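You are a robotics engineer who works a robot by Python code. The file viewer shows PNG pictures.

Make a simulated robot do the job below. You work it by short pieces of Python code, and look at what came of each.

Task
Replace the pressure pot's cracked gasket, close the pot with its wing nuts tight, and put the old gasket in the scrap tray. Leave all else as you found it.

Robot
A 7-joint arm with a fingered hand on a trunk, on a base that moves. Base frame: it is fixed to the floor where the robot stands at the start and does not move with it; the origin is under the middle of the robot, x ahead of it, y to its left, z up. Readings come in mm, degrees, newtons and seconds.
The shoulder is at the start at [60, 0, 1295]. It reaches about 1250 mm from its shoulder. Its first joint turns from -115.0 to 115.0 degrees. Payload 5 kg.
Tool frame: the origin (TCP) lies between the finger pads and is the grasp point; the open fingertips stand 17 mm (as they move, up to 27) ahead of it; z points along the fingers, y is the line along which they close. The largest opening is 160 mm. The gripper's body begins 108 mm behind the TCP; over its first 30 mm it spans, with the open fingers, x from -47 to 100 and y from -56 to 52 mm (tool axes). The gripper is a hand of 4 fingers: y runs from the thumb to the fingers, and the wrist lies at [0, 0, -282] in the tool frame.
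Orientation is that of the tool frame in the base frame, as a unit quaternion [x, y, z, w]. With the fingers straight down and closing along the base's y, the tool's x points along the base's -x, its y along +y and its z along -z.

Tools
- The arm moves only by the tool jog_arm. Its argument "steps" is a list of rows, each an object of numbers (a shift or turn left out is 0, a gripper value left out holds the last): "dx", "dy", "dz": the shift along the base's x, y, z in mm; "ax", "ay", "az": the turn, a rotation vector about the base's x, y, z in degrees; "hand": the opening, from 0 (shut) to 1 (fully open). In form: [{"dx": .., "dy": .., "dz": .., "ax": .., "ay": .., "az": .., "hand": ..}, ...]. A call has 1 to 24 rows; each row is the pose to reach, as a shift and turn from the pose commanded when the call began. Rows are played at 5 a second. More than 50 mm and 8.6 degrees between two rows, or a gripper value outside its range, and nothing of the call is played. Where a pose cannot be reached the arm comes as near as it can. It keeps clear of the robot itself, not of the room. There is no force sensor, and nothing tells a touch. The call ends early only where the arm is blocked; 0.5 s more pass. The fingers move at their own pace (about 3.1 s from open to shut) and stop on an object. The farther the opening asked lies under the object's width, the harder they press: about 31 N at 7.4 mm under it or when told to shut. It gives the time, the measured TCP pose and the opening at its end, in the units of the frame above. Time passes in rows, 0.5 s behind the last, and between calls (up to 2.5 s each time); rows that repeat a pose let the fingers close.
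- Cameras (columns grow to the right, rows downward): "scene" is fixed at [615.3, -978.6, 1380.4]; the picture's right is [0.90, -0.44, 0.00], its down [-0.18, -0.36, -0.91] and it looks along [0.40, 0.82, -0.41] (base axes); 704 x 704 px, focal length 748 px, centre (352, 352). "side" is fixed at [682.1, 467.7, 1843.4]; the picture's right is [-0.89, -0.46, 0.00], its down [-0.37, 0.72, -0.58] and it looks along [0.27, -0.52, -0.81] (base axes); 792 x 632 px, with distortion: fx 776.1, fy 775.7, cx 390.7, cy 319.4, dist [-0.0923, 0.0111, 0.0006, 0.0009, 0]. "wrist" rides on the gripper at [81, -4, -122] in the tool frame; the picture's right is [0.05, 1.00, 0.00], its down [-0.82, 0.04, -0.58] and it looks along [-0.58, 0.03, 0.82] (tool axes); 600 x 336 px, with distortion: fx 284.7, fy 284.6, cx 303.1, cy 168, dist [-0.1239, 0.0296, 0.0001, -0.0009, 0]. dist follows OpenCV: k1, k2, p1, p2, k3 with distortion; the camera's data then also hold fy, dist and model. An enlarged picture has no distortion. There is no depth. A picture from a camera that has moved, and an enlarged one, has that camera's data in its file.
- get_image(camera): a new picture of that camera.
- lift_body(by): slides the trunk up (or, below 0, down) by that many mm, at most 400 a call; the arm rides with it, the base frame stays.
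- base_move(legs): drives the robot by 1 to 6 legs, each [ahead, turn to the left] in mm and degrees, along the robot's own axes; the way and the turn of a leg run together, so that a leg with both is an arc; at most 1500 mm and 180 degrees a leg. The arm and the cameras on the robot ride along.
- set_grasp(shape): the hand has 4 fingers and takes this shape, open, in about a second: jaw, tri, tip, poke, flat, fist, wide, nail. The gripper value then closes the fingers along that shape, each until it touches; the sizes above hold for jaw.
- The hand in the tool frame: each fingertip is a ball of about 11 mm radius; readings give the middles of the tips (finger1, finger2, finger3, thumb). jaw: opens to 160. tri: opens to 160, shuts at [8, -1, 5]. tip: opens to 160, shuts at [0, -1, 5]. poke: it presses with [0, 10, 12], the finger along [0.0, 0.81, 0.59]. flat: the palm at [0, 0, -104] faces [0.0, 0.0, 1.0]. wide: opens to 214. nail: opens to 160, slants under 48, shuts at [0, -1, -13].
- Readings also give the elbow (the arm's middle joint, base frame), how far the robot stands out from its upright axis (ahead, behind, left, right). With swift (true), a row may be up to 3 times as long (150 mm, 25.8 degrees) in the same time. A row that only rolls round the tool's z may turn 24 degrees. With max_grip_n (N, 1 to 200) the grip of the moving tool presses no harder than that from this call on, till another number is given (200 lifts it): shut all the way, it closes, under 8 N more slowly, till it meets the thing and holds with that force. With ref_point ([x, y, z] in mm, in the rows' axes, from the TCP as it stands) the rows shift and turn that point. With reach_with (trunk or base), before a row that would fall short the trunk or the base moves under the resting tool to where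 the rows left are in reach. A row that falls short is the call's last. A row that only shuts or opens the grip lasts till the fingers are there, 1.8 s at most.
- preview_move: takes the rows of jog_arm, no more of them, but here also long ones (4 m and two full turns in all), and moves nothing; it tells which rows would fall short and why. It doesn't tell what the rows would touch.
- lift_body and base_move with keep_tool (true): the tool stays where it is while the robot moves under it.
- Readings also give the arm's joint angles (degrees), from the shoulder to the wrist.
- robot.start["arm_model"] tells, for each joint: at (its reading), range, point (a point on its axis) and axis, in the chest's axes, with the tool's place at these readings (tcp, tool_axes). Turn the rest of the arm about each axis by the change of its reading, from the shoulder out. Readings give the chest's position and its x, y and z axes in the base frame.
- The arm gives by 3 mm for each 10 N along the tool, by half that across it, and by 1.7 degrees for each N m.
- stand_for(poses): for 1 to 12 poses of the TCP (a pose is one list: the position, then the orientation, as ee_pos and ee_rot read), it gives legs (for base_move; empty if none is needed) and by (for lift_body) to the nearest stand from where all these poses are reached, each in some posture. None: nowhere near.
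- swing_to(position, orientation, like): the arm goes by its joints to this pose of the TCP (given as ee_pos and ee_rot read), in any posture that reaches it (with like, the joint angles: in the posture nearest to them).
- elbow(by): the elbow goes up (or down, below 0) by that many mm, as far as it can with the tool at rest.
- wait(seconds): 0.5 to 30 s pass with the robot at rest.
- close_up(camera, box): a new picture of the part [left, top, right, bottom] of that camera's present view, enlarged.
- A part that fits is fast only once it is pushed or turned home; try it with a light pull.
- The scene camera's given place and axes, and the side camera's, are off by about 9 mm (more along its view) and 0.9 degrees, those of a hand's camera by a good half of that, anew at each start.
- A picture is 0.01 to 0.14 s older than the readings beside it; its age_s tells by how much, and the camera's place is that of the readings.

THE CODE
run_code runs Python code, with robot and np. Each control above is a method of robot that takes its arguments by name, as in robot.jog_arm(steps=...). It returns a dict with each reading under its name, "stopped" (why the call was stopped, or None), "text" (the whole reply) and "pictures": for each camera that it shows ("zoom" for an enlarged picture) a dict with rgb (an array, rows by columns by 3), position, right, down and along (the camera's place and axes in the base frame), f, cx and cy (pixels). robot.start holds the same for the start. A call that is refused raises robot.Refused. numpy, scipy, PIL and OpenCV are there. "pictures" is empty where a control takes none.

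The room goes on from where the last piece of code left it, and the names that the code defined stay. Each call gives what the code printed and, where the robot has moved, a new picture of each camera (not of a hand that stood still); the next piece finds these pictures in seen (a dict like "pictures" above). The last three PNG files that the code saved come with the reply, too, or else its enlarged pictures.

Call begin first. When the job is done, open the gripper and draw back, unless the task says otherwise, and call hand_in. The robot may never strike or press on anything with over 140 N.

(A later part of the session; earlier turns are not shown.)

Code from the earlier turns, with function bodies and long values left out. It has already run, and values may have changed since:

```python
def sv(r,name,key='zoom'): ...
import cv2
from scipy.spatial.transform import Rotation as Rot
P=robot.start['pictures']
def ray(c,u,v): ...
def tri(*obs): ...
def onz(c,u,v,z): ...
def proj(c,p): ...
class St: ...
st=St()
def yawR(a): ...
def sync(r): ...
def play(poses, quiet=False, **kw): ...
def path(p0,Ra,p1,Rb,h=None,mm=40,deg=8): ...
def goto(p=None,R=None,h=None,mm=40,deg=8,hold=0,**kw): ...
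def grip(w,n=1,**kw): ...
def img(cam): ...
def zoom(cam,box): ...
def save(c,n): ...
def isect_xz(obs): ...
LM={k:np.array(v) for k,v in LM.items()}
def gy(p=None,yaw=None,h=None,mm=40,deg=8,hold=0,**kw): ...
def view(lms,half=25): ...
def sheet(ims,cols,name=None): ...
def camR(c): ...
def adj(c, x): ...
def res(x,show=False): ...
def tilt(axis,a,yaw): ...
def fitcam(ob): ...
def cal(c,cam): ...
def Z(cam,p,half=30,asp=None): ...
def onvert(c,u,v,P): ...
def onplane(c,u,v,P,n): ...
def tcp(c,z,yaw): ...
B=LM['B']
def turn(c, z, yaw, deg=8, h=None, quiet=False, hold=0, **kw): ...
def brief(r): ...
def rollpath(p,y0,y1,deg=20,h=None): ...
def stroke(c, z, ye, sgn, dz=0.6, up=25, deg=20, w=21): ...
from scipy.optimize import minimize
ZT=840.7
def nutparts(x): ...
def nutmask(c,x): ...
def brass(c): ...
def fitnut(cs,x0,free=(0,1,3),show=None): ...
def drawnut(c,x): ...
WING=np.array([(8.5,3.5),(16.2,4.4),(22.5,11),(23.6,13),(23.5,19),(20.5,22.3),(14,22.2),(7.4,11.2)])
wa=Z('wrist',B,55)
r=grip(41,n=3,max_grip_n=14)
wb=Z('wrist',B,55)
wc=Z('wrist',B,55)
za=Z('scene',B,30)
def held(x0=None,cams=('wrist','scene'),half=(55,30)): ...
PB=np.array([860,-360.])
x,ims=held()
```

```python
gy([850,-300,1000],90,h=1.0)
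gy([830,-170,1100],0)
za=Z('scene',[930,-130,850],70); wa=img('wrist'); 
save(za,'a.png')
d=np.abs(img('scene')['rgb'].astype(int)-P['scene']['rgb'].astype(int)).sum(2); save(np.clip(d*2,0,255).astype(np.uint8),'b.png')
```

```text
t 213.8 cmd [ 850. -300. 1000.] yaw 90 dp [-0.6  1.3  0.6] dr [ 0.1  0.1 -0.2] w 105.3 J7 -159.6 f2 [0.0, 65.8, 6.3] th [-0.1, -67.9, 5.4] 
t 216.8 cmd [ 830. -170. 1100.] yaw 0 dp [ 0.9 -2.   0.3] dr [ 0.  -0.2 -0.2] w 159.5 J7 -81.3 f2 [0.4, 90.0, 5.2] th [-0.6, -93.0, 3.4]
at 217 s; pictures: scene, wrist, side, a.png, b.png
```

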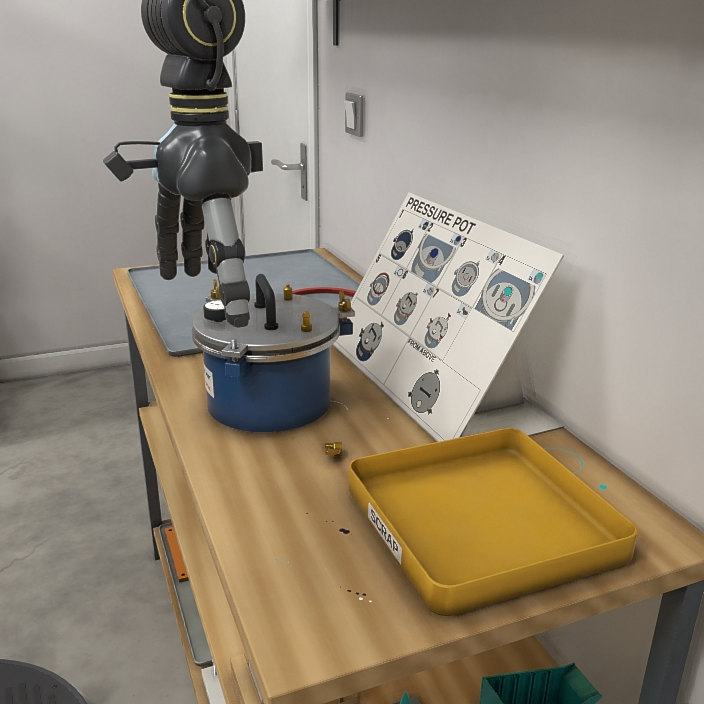

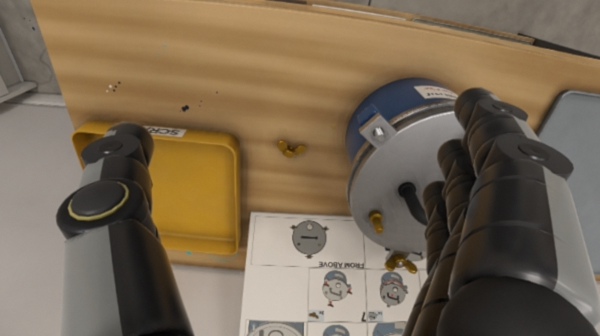

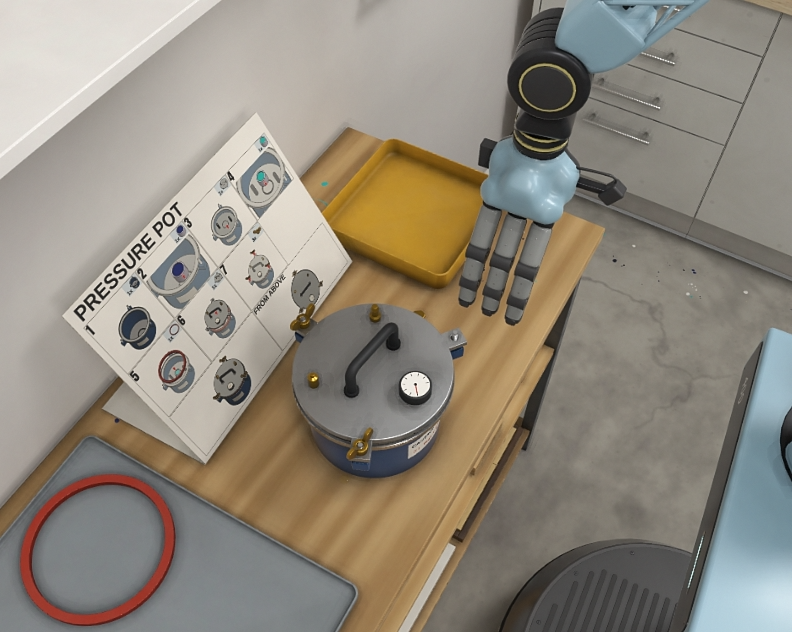

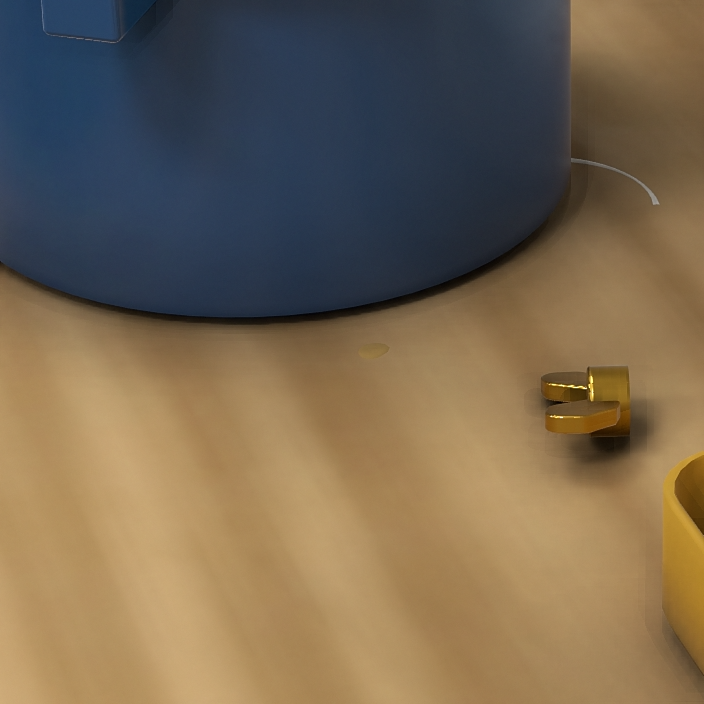

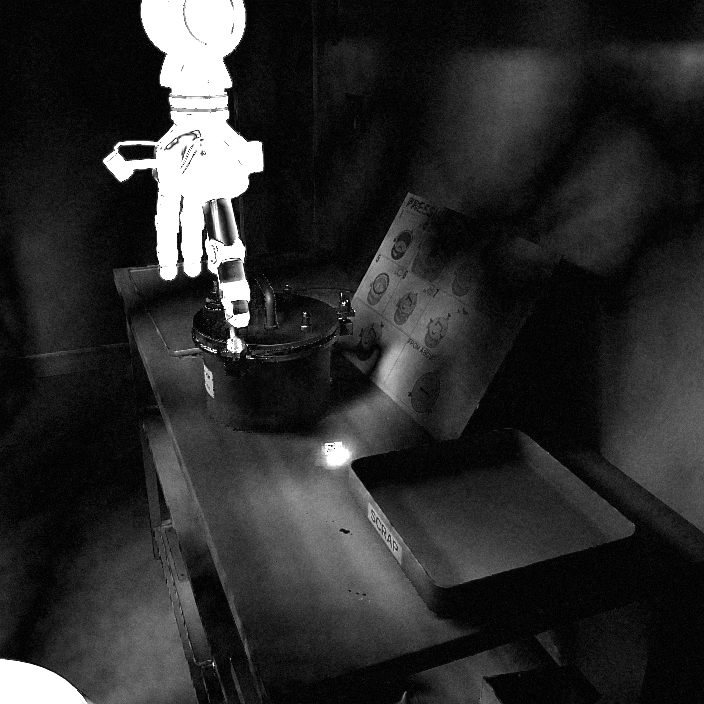

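```python
def nutparts_R(Pn,R):
    a=np.linspace(0,2*np.pi,24,endpoint=False)
    hub=np.concatenate([np.c_[r*np.cos(a),r*np.sin(a),np.full(24,z)] for r,z in[(8.6,0),(9.3,0.8),(9.3,10.2),(8.6,11)]])
    ws=[np.concatenate([np.c_[s*WING[:,0],np.full(8,t),WING[:,1]] for t in(-2.5,2.5)]) for s in(1,-1)]
    bore=np.c_[4.3*np.cos(a),4.3*np.sin(a),np.full(24,10.6)]
    return [R.apply(q)+Pn for q in [hub]+ws+[bore]]
def nutR(x):
    # x[3]: heading of the wings' span, x[4]: tilt about the span (90 = on its side), x[5]: roll about the nut's axis
    return Rot.from_euler('ZXZ',[x[3],x[4],x[5]],degrees=True)
MODE=['up']
def nutparts(x):
    R=nutR(x) if MODE[0]=='side' else Rot.from_rotvec([x[4],x[5],0],degrees=True)*Rot.from_euler('z',x[3],degrees=True)
    return nutparts_R(np.array(x[:3]),R)
def brass(c,lo=0.62):
    h=cv2.cvtColor(cv2.GaussianBlur(c['rgb'],(0,0),1),cv2.COLOR_RGB2HSV).astype(float)
    sat=h[...,1]/255; m=np.clip((sat-lo)/0.10,0,1)*((h[...,0]>8)&(h[...,0]<32))
    dark=(h[...,2]<125)&(sat<0.40)
    return m,np.where(dark,0.15,1.0)
pn=tri((cal(img('scene'),'scene'),334,449),(cal(img('wrist'),'wrist'),291,150)); print(pn)
pn=pn[0]
wa=Z('wrist',pn,28); za=Z('scene',pn,25)
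MODE[0]='side'
x,ims=fitnut([wa,za],[pn[0]+9,pn[1]-3,ZT+9.3,70,-90,0],free=(0,1,2,3,4,5)); print(x)
xB=x
save(np.hstack([ims[0],cv2.resize(ims[1],(ims[0].shape[0],)*2)]),'a.png')
r=robot.set_grasp(shape='nail')
gy([840,-330,1000],70,h=46/160.); grip(46)
def profile(half=55):
    z=Z('scene',st.p+[0,0,15],half); im=z['rgb'].copy()
    for yy in range(-50,51,10):
        for zz in range(-40,21,10):
            u,w=proj(z,st.p+st.R.apply([0,yy,zz]))[0]; cv2.circle(im,(int(u),int(w)),2,(255,0,0) if (yy,zz)!=(0,0) else (0,255,0),-1)
    return im
i1=profile(75); grip(19); i2=profile(75); sheet([i1,i2],2,'b.png');
```

```text
(array([ 980.29, -178.75,  850.68]), [2.0, 2.0])
[ 991.17 -184.35  849.14   66.78  -90.36   19.17]
t 220.1 cmd [ 840. -330. 1000.] yaw 70 dp [-0.6  1.9 -1. ] dr [0.3 0.  0.2] w 51.9 J7 -146.3 f2 [-0.1, 32.7, -12.2] th [0.8, -37.3, -10.8] 
t 220.8 cmd [ 840. -330. 1000.] yaw 70 dp [-0.7  1.6 -0.9] dr [0. 0. 0.] w 46.5 J7 -145.9 f2 [0.6, 33.1, -11.4] th [-0.1, -35.9, -13.4] 
t 222.4 cmd [ 840. -330. 1000.] yaw 70 dp [-0.6  1.6 -0.9] dr [0. 0. 0.] w 19.5 J7 -145.9 f2 [-0.4, 20.0, -11.5] th [-0.3, -22.7, -14.0]
at 222 s; pictures: scene, wrist, side, a.png, b.png
```

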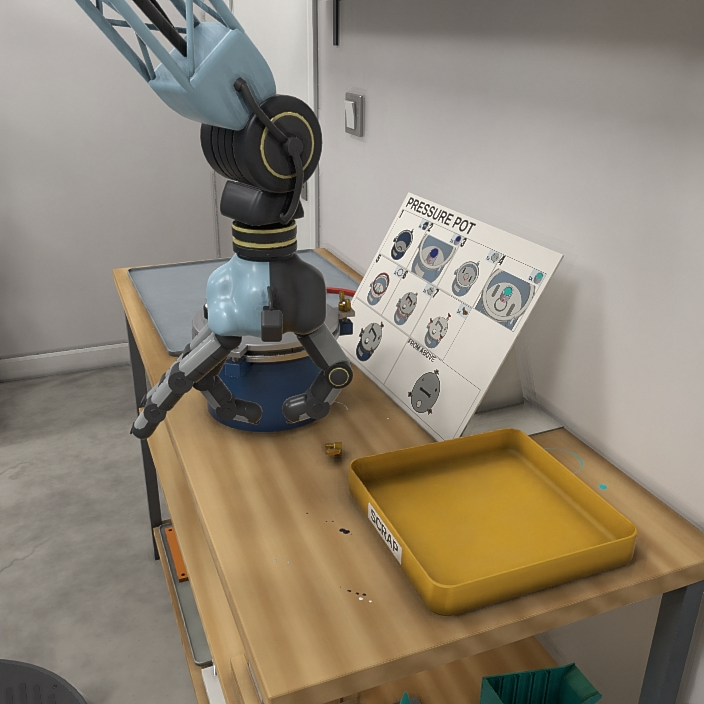

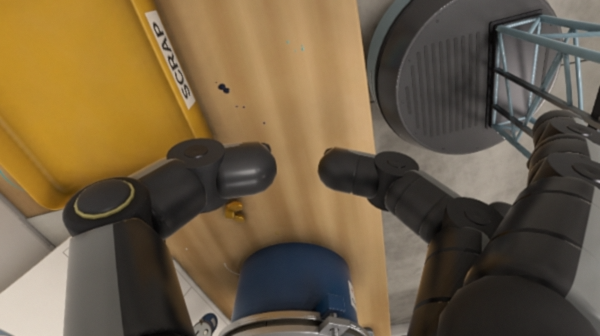

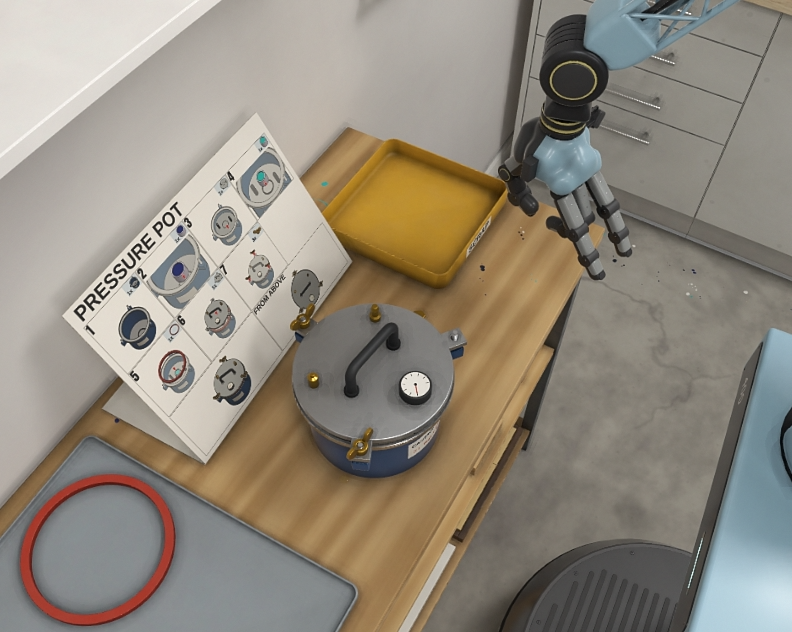

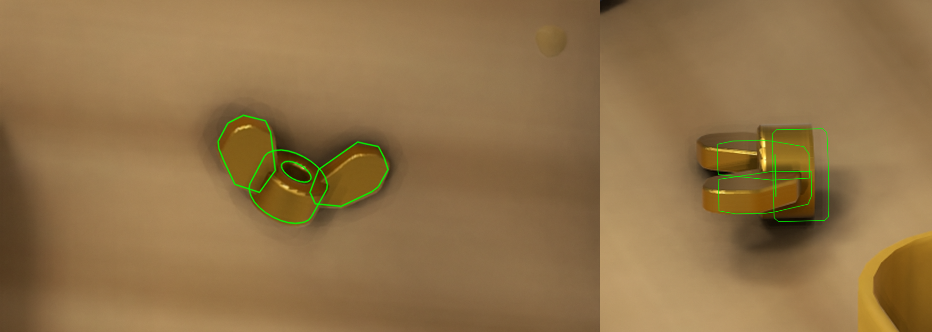

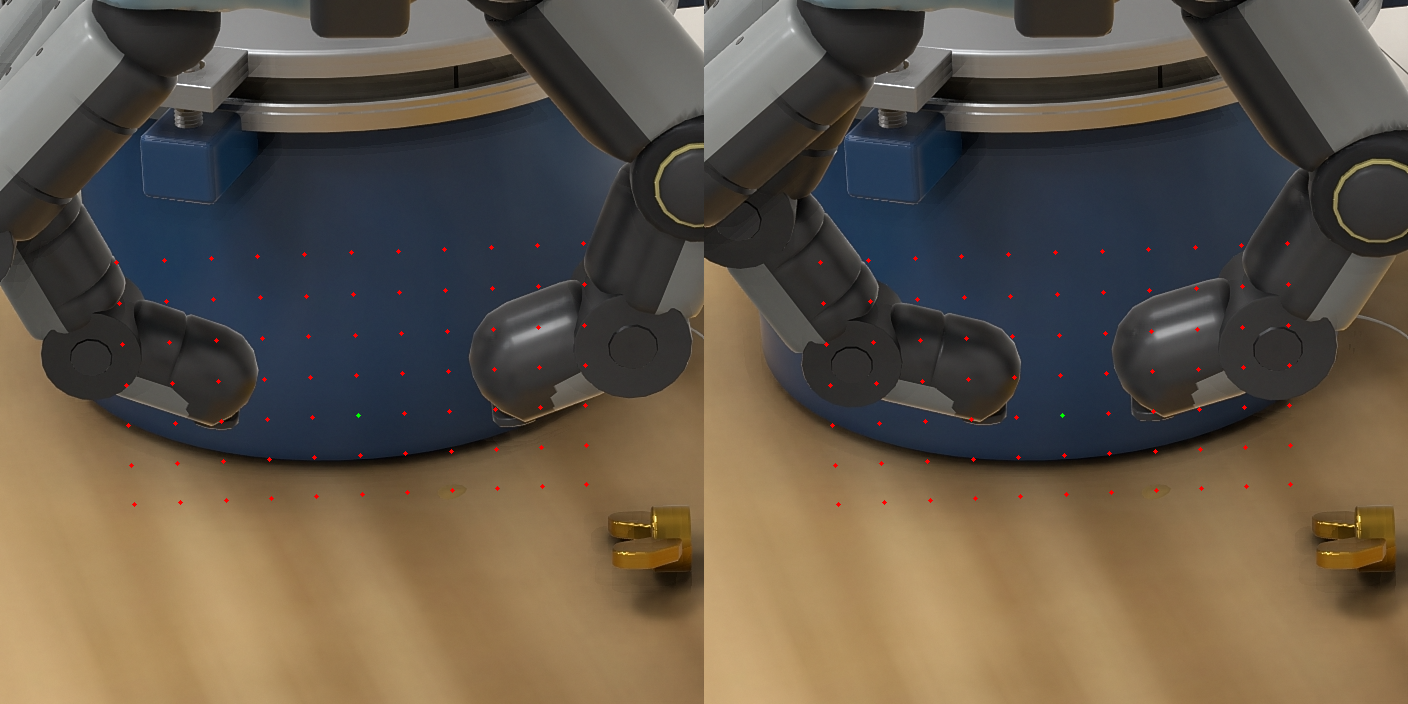

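```python
r=robot.set_grasp(shape='tip')
gy([880,-260,1000],67,h=44/160.); grip(44)
gy([975,-200,1000],67); 
gy([980,-190,920],67,mm=20)
wa=Z('wrist',[985,-182,850],40)
x,ims=fitnut([wa],[990,-184,ZT+9.3,67,-90,17],free=(0,1,3,5)); print(x); xB=x
save(ims[0],'a.png')
```

```text
t 224.4 cmd [ 880. -260. 1000.] yaw 67 dp [-0.2  1.2  0.7] dr [ 0.2 -0.  -0.1] w 112.7 J7 -133.8 f2 [0.1, 62.4, 6.3] th [-0.1, -70.1, 4.1] 
t 225.2 cmd [ 880. -260. 1000.] yaw 67 dp [0.  1.4 0.6] dr [ 0.2 -0.1 -0.3] w 65.7 J7 -133.9 f2 [-0.1, 36.0, 5.6] th [-0.2, -52.6, 5.2] 
t 226.4 cmd [ 975. -200. 1000.] yaw 67 dp [ 0.2 -0.6  0. ] dr [ 0.3  0.2 -0.3] w 44.1 J7 -129.3 f2 [-0.2, 30.6, 6.1] th [-0.3, -33.3, 4.9] 
t 227.9 cmd [ 980. -190.  920.] yaw 67 dp [1.3 1.3 0.6] dr [ 0.3 -0.1 -0.3] w 44.1 J7 -123.0 f2 [0.2, 32.3, 6.4] th [-0.4, -35.3, 3.8] 
[ 988.12 -183.63  850.     68.32  -90.     19.39]
at 228 s; pictures: scene, wrist, side, a.png
```

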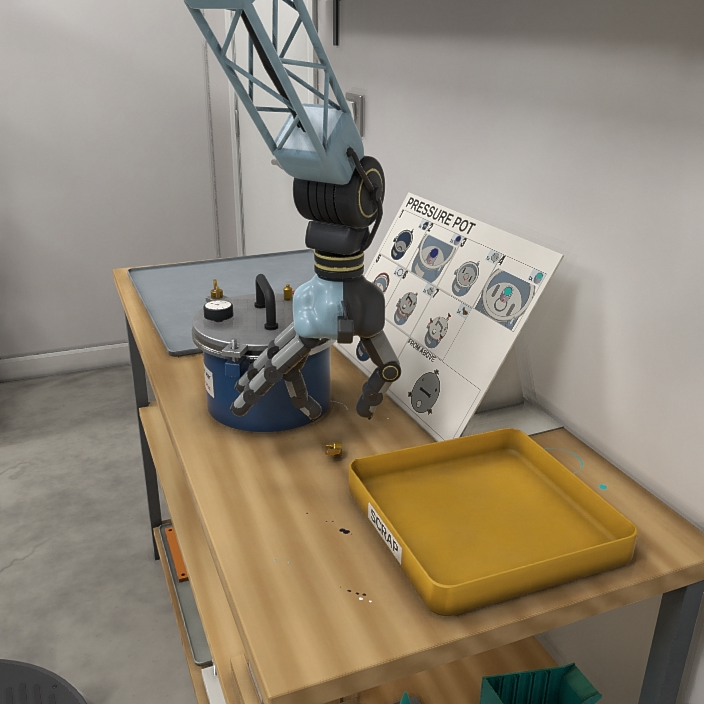

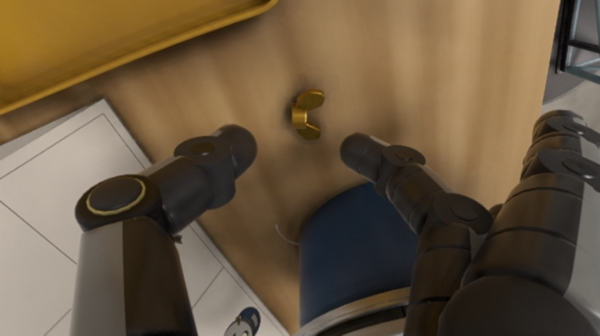

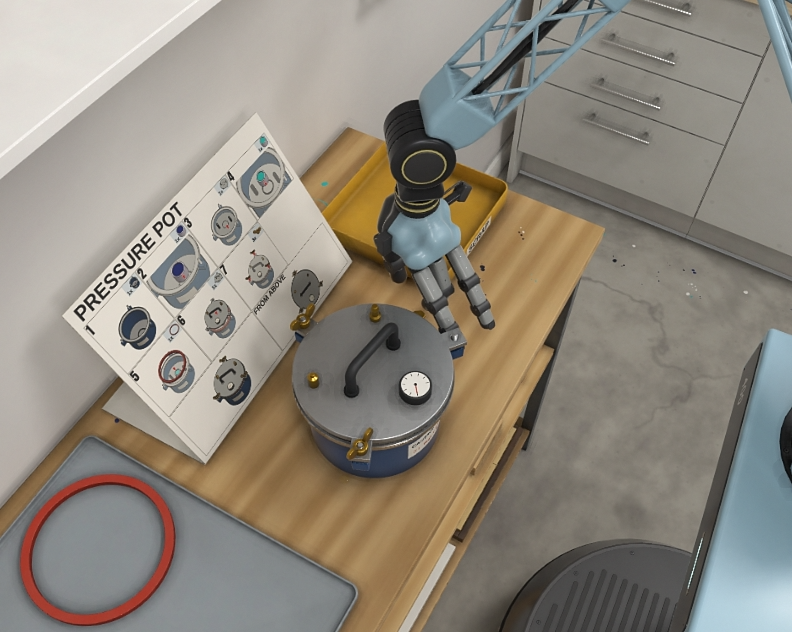

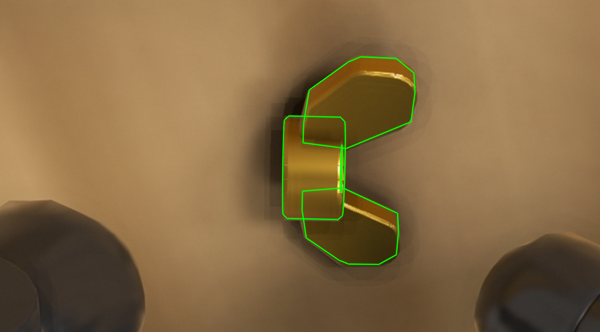

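```python
PC=np.array([950.55,-1.03]); PY=-9.85
def sd_cyl(P,c,r,z0,z1):
    a=np.linalg.norm(P[:,:2]-c,axis=1)-r; b=np.abs(P[:,2]-(z0+z1)/2)-(z1-z0)/2
    return np.minimum(np.maximum(a,b),0)+np.hypot(np.maximum(a,0),np.maximum(b,0))
def sd_box(P,c,h,yaw):
    q=np.abs(Rot.from_euler('z',-yaw,degrees=True).apply(P-np.array(c)))-np.array(h)
    return np.linalg.norm(np.maximum(q,0),axis=1)+np.minimum(q.max(1),0)
def sd_cap(P,a,b,r):
    a=np.array(a,float);b=np.array(b,float);t=np.clip((P-a)@(b-a)/((b-a)@(b-a)),0,1); return np.linalg.norm(P-a-t[:,None]*(b-a),axis=1)-r
LID=[True]
def world(P):
    d={'body':sd_cyl(P,PC,95,ZT,970),'flange':sd_cyl(P,PC,106,960,984 if LID[0] else 972)}
    for k,a in zip('ABC',(110.2,-129.9,-9.85)):
        u=np.array([np.cos(np.radians(a)),np.sin(np.radians(a))])
        d['block'+k]=sd_box(P,[*(PC+u*112),958],[17,10,10],a)
        if LID[0]: d['lug'+k]=sd_box(P,[*(PC+u*117),980.5],[15,13,3.5],a)
        else: d['stud'+k]=sd_cyl(P,PC+u*118.75,4,965,996)
    if LID[0]:
        d['handle']=np.minimum.reduce([sd_cap(P,[957.7,43.3,984],[957.7,43.3,1026],7.5),sd_cap(P,[942.9,-45.4,984],[942.9,-45.4,1026],7.5),sd_cap(P,[957,39,1030],[943.6,-41,1030],7.5)])
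        d['gauge']=sd_cyl(P,[883.6,10.7],21,984,1009); d['valve']=sd_cyl(P,[1006.4,54.7],7,984,1008); d['nipple']=sd_cyl(P,[984.3,-74.3],8,984,1011)
    d['tray']=sd_box(P,[1072,-388,858],[128,133,18],-2)
    n=np.array([-(1099-841),0,1280-1125.]);n/=np.linalg.norm(n)
    c=(P-[1125,0,841])@n; d['card']=np.maximum.reduce([c,P[:,1]-170,-252-P[:,1],P[:,2]-1105,1120-P[:,0]])
    d['shelf']=sd_box(P,[1225,0,1460],[115,800,12],0)
    return d
def handpts(shape,w):
    S_=[]
    def chain(x,pts,r):
        for a,b in zip(pts[:-1],pts[1:]):
            for t in np.linspace(0,1,6): S_.append([x,a[0]+(b[0]-a[0])*t,a[1]+(b[1]-a[1])*t,r])
    ty=w/2+11
    if shape=='nail' and w<=50: f=[(38,-104),(73+(ty-20)*.55,-55),(44+(ty-20),-17),(ty,-11.5)]; th=[(-35,-104),(-73-(ty-20)*.55,-55),(-47-(ty-20),-18),(-ty-2,-13.5)]
    else: f=[(38,-104),(57+(ty-20)*.2,-47),(40+(ty-20)*.62,-11),(ty,6.3)]; th=[(-35,-104),(-58-(ty-20)*.25,-47),(-33-(ty-20)*.75,-14),(-ty-2,4.2)]
    chain(0,f,11); chain(0,th,13)
    for x in(-30,30): chain(x,f if shape=='jaw' else [(38,-104),(81,-59),(124,-14)],11.5)
    for x in(-32,0,32):
        for y in(-38,0,38):
            for z in(-122,-150): S_.append([x,y,z,19])
    S_+=[[85,-4,-125,19],[-52,0,-125,16],[0,0,-200,35],[0,0,-282,62]]
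    return np.array(S_,float)
def clear(p,R,shape,w,skip=()):
    H=handpts(shape,w); Pw=R.apply(H[:,:3])+p; d=world(Pw)
    o=sorted([(round(float((v-H[:,3]).min()),1),k) for k,v in d.items() if k not in skip]); return o[:3]
def clearpath(ps,shape,w,skip=()):
    return min([clear(p,R,shape,w,skip)[0]+(i,) for i,(p,R,h) in enumerate(ps)])
ax=nutR(xB).apply([0,0,1]); cB=xB[:3]+ax*5.5; print(ax,cB)
for yaw in(68,75,80):
    print(yaw,clearpath(path(st.p,st.R,tcp(cB,862,yaw),yawR(yaw),mm=5),'tip',36), clearpath(path(tcp(cB,862,yaw),yawR(yaw),tcp([880,-230],862,yaw),yawR(yaw),mm=5),'tip',12))
print(clearpath(path([975,-200,1000],st.R,st.p,st.R,mm=5),'tip',44))
za=Z('scene',LM['C'],30); im=za['rgb'].copy(); u,w=proj(za,LM['C'])[0]; cv2.circle(im,(int(u),int(w)),3,(0,255,0),-1)
zb=Z('side',LM['A'],30); im2=zb['rgb'].copy(); u,w=proj(zb,LM['A'])[0]; cv2.circle(im2,(int(u),int(w)),3,(0,255,0),-1)
save(im2,'a.png')
```

```text
[-0.93  0.37  0.  ] [ 983.01 -181.59  850.  ]
68 (6.0, 'blockB', 0) (9.5, 'tray', 17)
75 (6.1, 'blockB', 0) (12.6, 'tray', 17)
80 (6.3, 'blockB', 0) (14.3, 'flange', 0)
(-2.8, 'lugB', 7)
at 228 s; pictures: a.png
```

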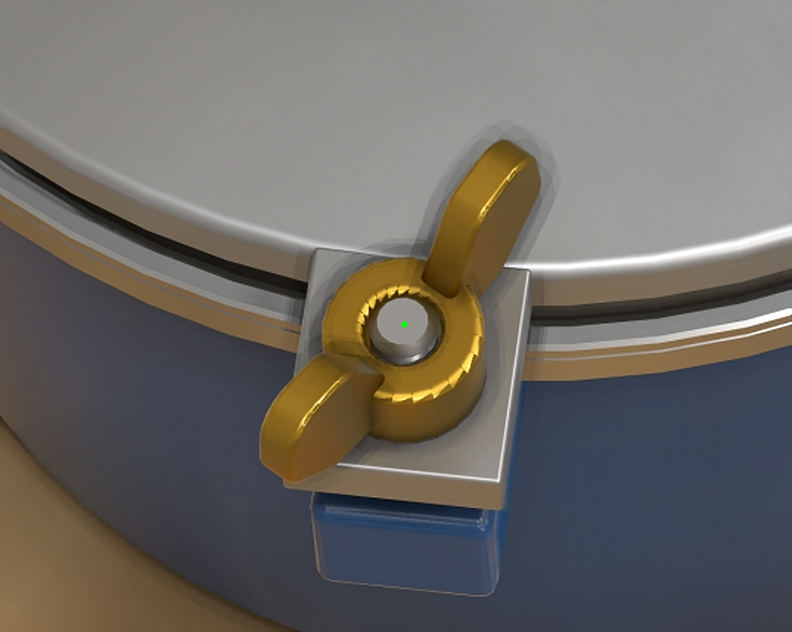

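```python
gy(tcp(cB,895,69),69,h=32/160.,mm=10)
gy(tcp(cB,862,69),mm=8)
wa=Z('wrist',cB,55)
grip(6,n=5,max_grip_n=6)
wb=Z('wrist',cB,55)
gy(tcp([930,-205],862,69),mm=10)
wc=Z('wrist',[930,-205,850],55)
sheet([wa['rgb'],wb['rgb'],wc['rgb']],2,'a.png'); save(Z('scene',[930,-205,850],45),'b.png')
```

```text
t 229.0 cmd [ 982.2 -181.3  895. ] yaw 69 dp [-0.5  1.5  1.3] dr [ 0.2 -0.  -0.2] w 30.4 J7 -122.3 f2 [-0.2, 25.0, 6.5] th [0.2, -27.8, 4.4] 
t 230.4 cmd [ 982.2 -181.3  862. ] yaw 69 dp [ 0.3  0.6 -0.6] dr [ 0.3  0.1 -0.4] w 30.4 J7 -120.2 f2 [-0.1, 26.2, 5.6] th [-0.4, -28.7, 4.4] 
t 232.4 cmd [ 982.2 -181.3  862. ] yaw 69 dp [ 0.3  0.9 -0.3] dr [ 0.3 -0.1 -0.3] w 9.9 J7 -120.1 f2 [-0.2, 14.0, 6.0] th [-0.4, -16.8, 4.3] 
t 234.1 cmd [ 929.2 -204.7  862. ] yaw 69 dp [ 0.6  1.  -0.4] dr [ 0.4  0.  -0.3] w 9.8 J7 -118.3 f2 [-0.2, 14.0, 6.0] th [-0.4, -16.8, 4.3]
at 234 s; pictures: scene, wrist, side, a.png, b.png
```

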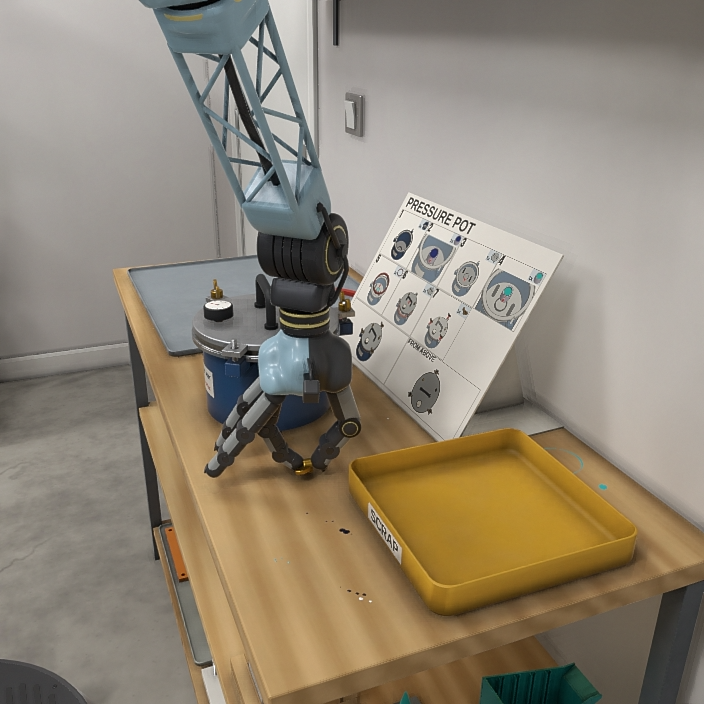

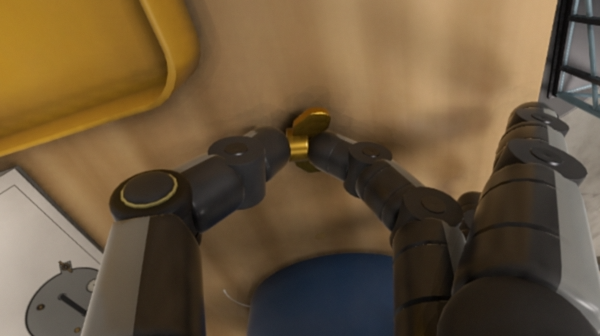

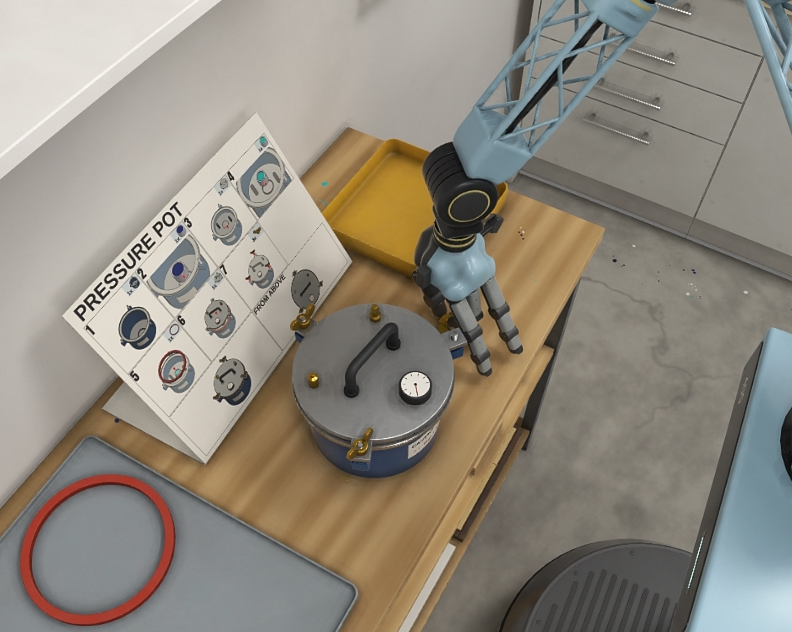

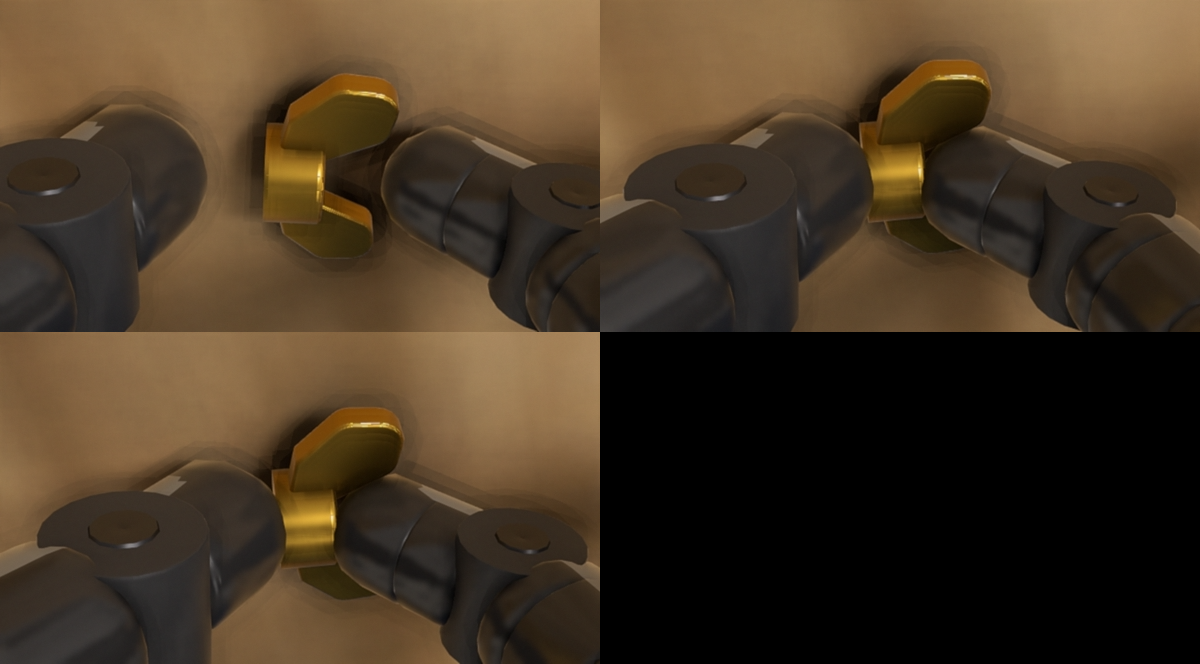

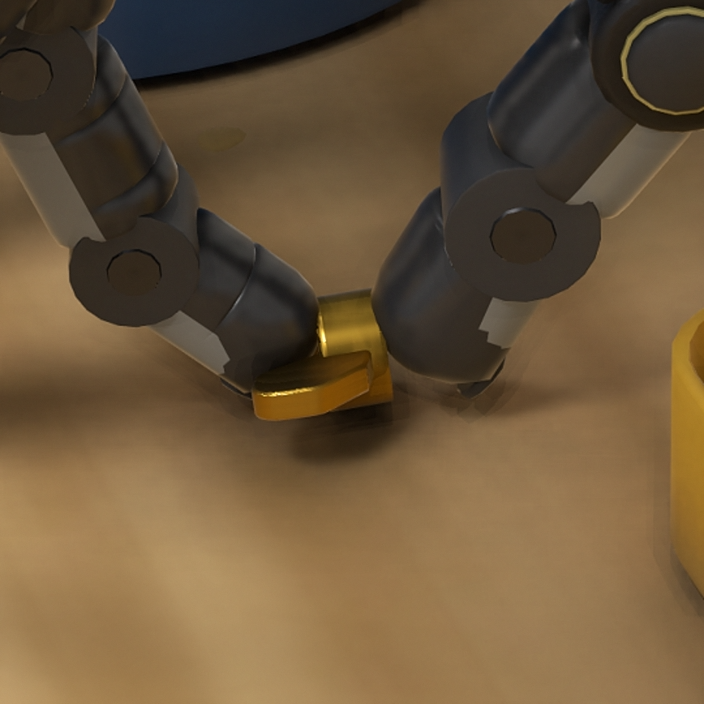

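```python
c2=np.array([872,-262.])
gy(tcp([885,-225],862,69),mm=10); gy(tcp(c2,862,69),mm=10)
grip(30,n=3)
gy(st.p+[0,0,35],mm=8)
grip(60,n=2)
wa=Z('wrist',[*c2,850],40); za=Z('scene',[*c2,850],30)
x,ims=fitnut([wa],[c2[0]+5,c2[1]-2,ZT+9.3,69,-90,17],free=(0,1,3,5)); print(x); xB=x
save(ims[0],'a.png'); save(drawnut(za,x),'b.png')
```

```text
t 235.6 cmd [ 884.2 -224.7  862. ] yaw 69 dp [-1.   0.2 -0.2] dr [ 0.4  0.  -0.3] w 9.8 J7 -117.2 f2 [-0.2, 14.0, 6.0] th [-0.4, -16.8, 4.3] 
t 237.0 cmd [ 871.2 -261.7  862. ] yaw 69 dp [-0.7  0.6  1.3] dr [ 0.4  0.  -0.3] w 9.8 J7 -123.0 f2 [-0.2, 14.0, 6.0] th [-0.4, -16.8, 4.3] 
t 238.7 cmd [ 871.2 -261.7  862. ] yaw 69 dp [-0.7  0.4  1.3] dr [ 0.3  0.1 -0.3] w 29.8 J7 -122.9 f2 [-0.6, 24.5, 7.1] th [-0.2, -27.6, 3.1] 
t 240.2 cmd [ 871.2 -261.7  897. ] yaw 69 dp [-0.3  0.1  0.9] dr [ 0.3  0.1 -0.3] w 29.8 J7 -126.7 f2 [-0.6, 24.5, 7.1] th [-0.2, -27.6, 3.1] 
t 241.3 cmd [ 871.2 -261.7  897. ] yaw 69 dp [-0.1  0.1  0.6] dr [ 0.3 -0.1 -0.2] w 59.1 J7 -126.7 f2 [-0.1, 40.2, 5.4] th [0.0, -41.9, 4.5] 
[ 878.79 -264.01  850.     74.01  -90.     19.42]
at 241 s; pictures: scene, wrist, side, a.png, b.png
```

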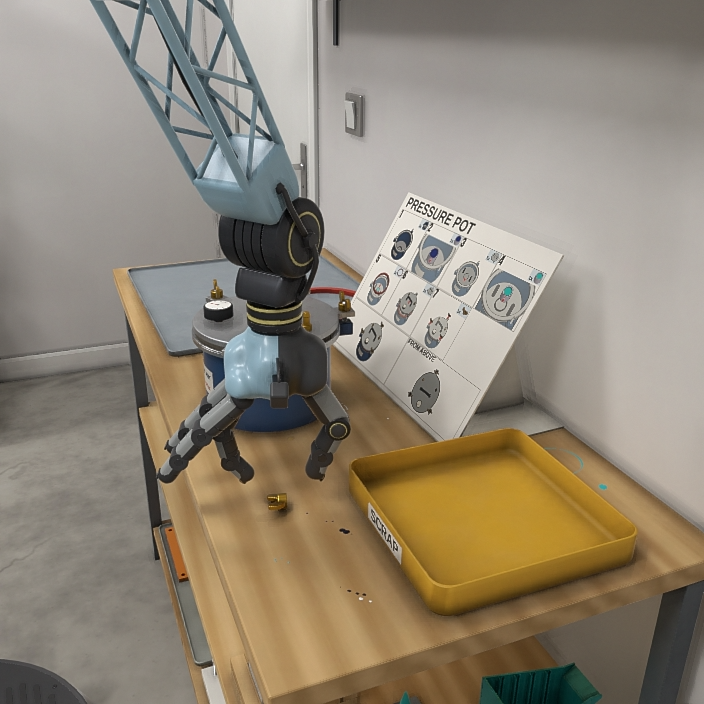

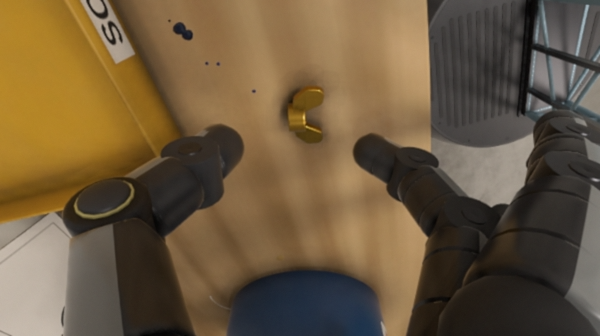

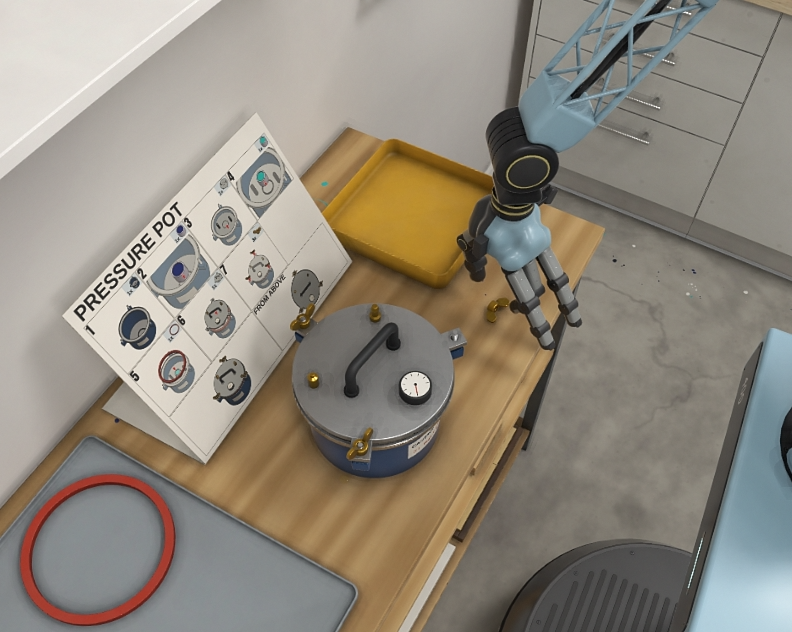

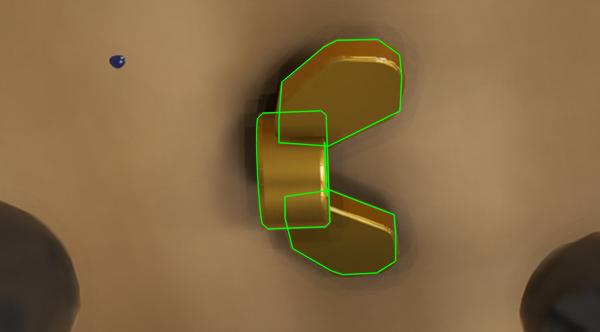

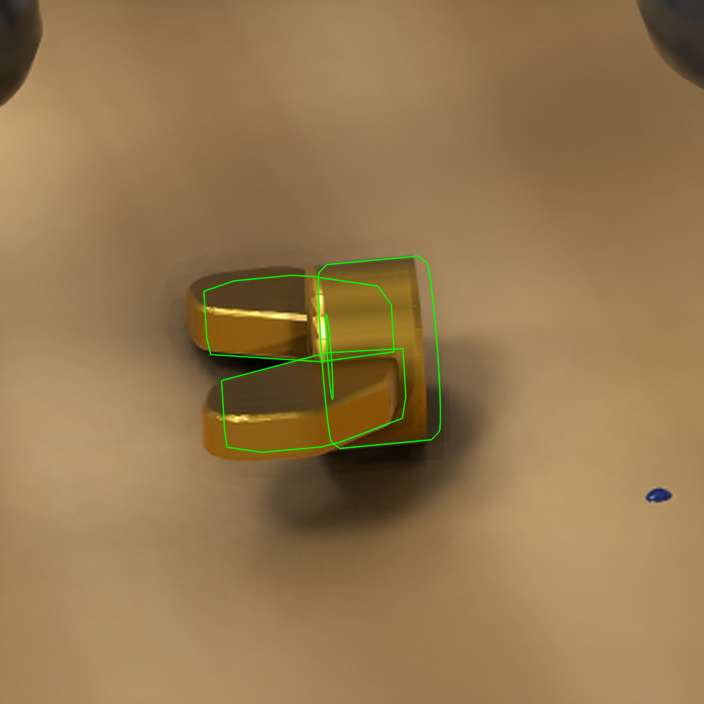

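```python
ax=nutR(xB).apply([0,0,1]); E=np.array([xB[0]-0.4,xB[1],ZT]); sdir=-ax
TH=np.array([0,-42,4.3]); yawT=74
def ballpose(s,h): return E+sdir*s+[0,0,h]-yawR(yawT).apply(TH)
gy(ballpose(-2.5,45),yawT,mm=10)
ims=[]
for h in(33,31.5,30.5):
    gy(ballpose(-2.5,h),mm=3,hold=1); ims.append(Z('scene',E+[0,0,15],22)['rgb'][100:604])
sheet(ims,2,'a.png'); save(Z('wrist',E+[0,0,15],40),'b.png')
```

```text
t 242.5 cmd [ 835.6 -251.7  890. ] yaw 74 dp [-0.1  0.   0.2] dr [ 0.4 -0.1 -0.3] w 59.1 J7 -125.6 f2 [-0.1, 40.2, 5.4] th [0.0, -41.9, 4.5] 
t 243.6 cmd [ 835.6 -251.7  878. ] yaw 74 dp [-0.   0.6 -0.1] dr [ 0.4 -0.1 -0.3] w 59.1 J7 -124.3 f2 [-0.1, 40.2, 5.4] th [0.0, -41.9, 4.5] 
t 244.1 cmd [ 835.6 -251.7  876.5] yaw 74 dp [-0.8 -0.1  0.3] dr [ 0.4 -0.1 -0.3] w 59.1 J7 -124.1 f2 [-0.1, 40.2, 5.4] th [0.0, -41.9, 4.5] 
t 244.6 cmd [ 835.6 -251.7  875.5] yaw 74 dp [-0.4  2.   0. ] dr [ 0.4 -0.1 -0.3] w 59.1 J7 -123.8 f2 [-0.1, 40.2, 5.4] th [0.0, -41.9, 4.5]
at 245 s; pictures: scene, wrist, side, a.png, b.png
```

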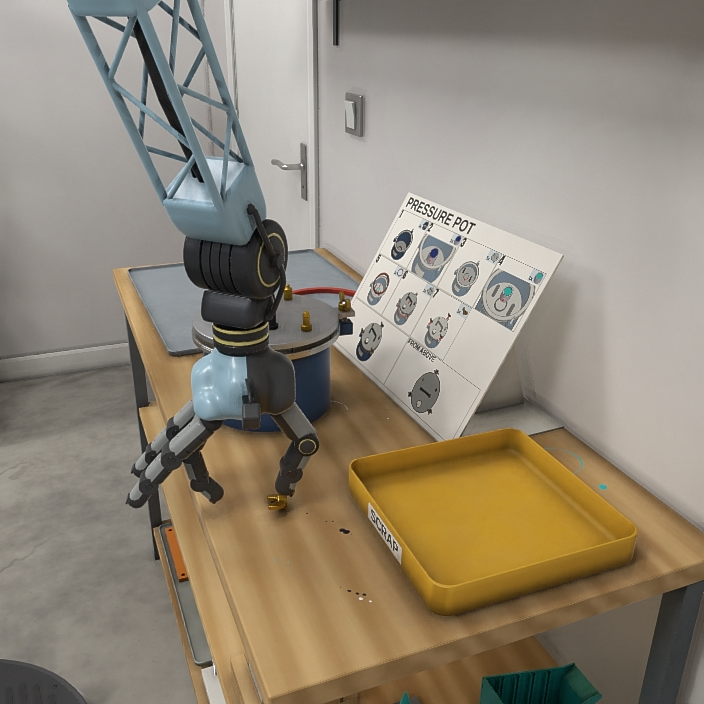

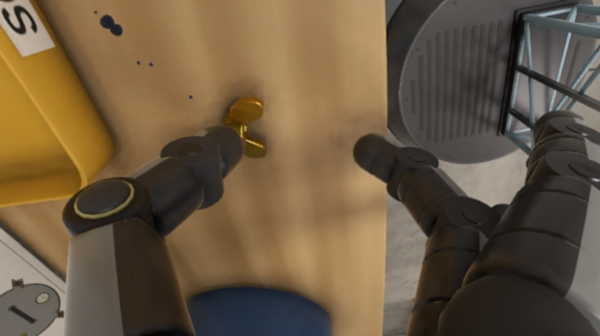

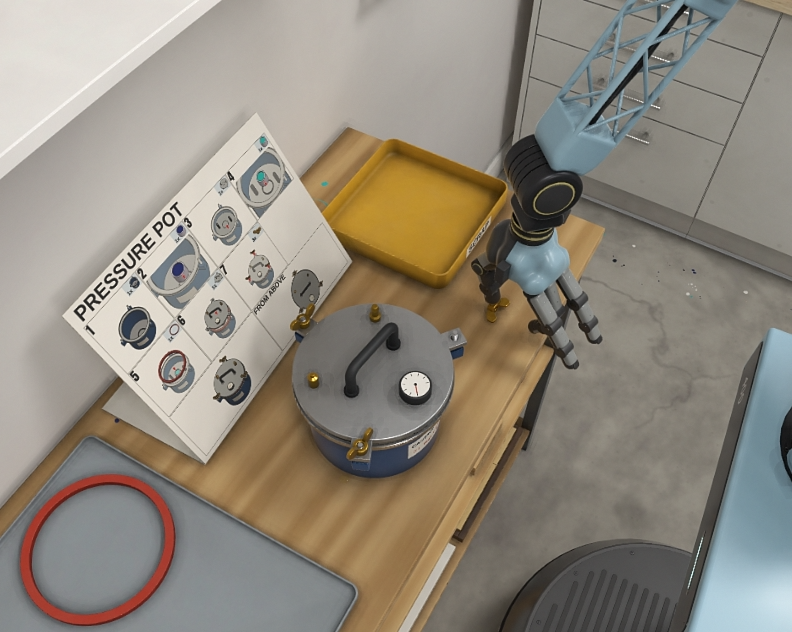

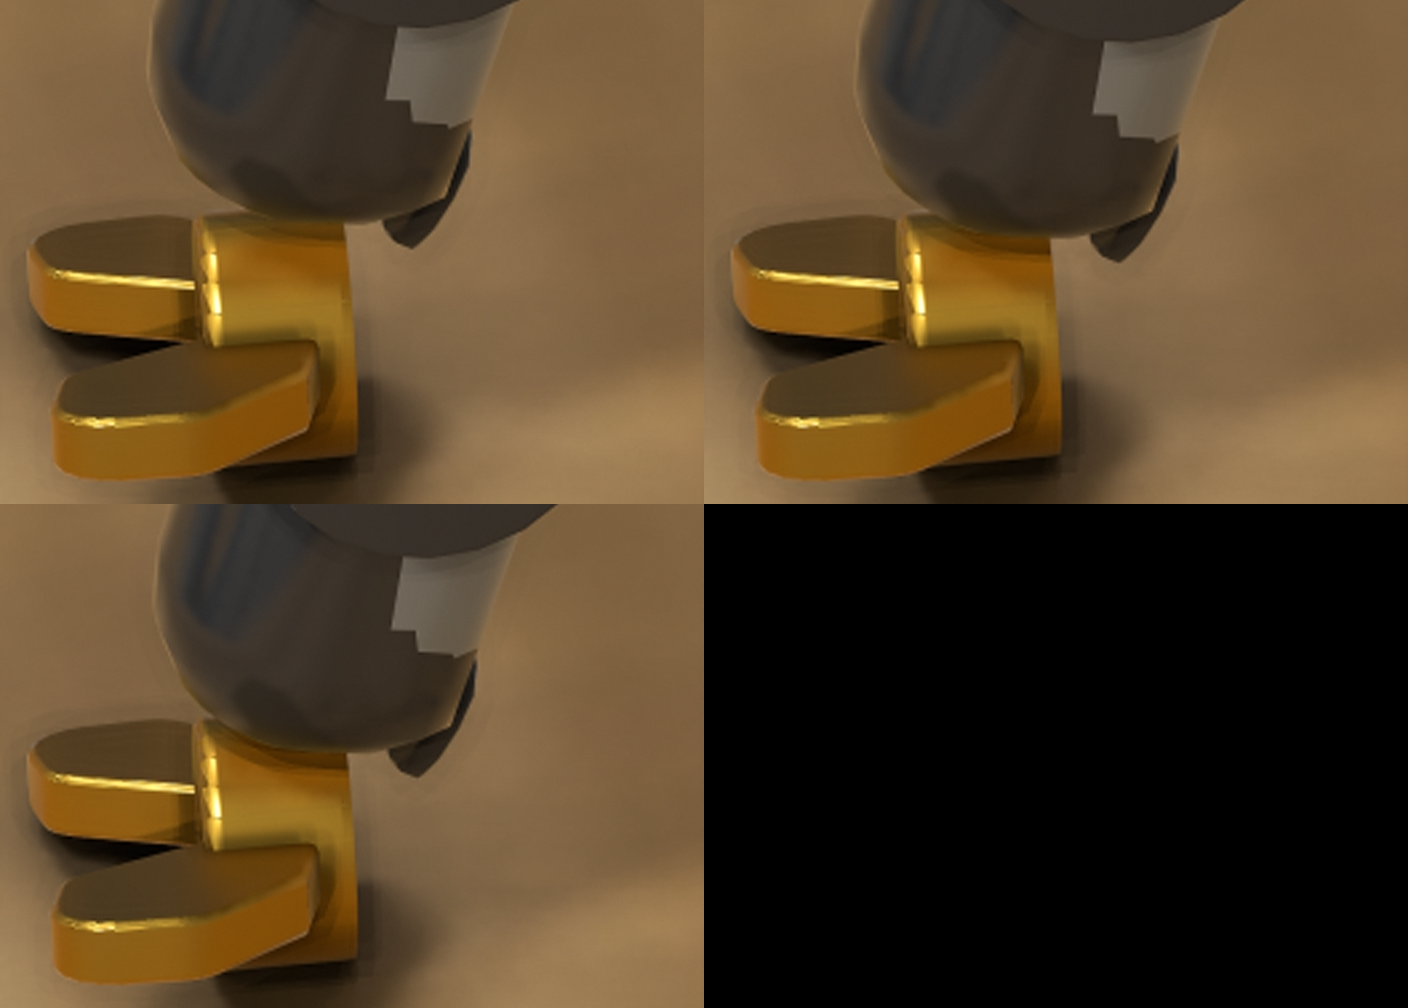

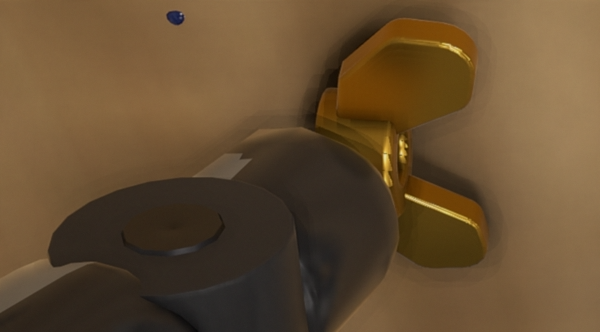

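```python
gy(ballpose(-3.5,30.5),mm=3)
gy(ballpose(-3.5,29.6),mm=3,hold=1)
ims=[Z('scene',E+[0,0,15],28)['rgb'][100:604]]
for s_,h in[(-0.5,29.8),(3,29.9),(6.5,29.7)]:
    gy(ballpose(s_,h),mm=1,hold=0); ims.append(Z('scene',E+[0,0,15],28)['rgb'][100:604])
sheet(ims,2,'a.png'); save(Z('wrist',E+[0,0,15],40),'b.png')
```

```text
t 245.0 cmd [ 834.7 -251.5  875.5] yaw 74 dp [-0.1 -0.1  1. ] dr [ 0.4 -0.1 -0.3] w 59.1 J7 -123.6 f2 [-0.1, 40.2, 5.4] th [0.0, -41.9, 4.5] 
t 245.5 cmd [ 834.7 -251.5  874.6] yaw 74 dp [0.3 0.6 0.3] dr [ 0.4 -0.1 -0.3] w 59.1 J7 -123.5 f2 [-0.1, 40.2, 5.4] th [0.0, -41.9, 4.5] 
t 246.7 cmd [ 837.5 -252.3  874.8] yaw 74 dp [1.4 2.  1.1] dr [ 0.4 -0.1 -0.3] w 59.1 J7 -124.0 f2 [-0.1, 40.2, 5.4] th [0.0, -41.9, 4.5] 
t 247.8 cmd [ 840.9 -253.3  874.9] yaw 74 dp [ 0.8  0.8 -0.1] dr [ 0.4 -0.1 -0.3] w 59.1 J7 -124.6 f2 [-0.1, 40.2, 5.4] th [0.0, -41.9, 4.5] 
t 248.9 cmd [ 844.3 -254.2  874.7] yaw 74 dp [-0.4  0.7 -0.1] dr [ 0.4 -0.1 -0.3] w 59.1 J7 -125.1 f2 [-0.1, 40.2, 5.4] th [0.0, -41.9, 4.5]
at 249 s; pictures: scene, wrist, side, a.png, b.png
```

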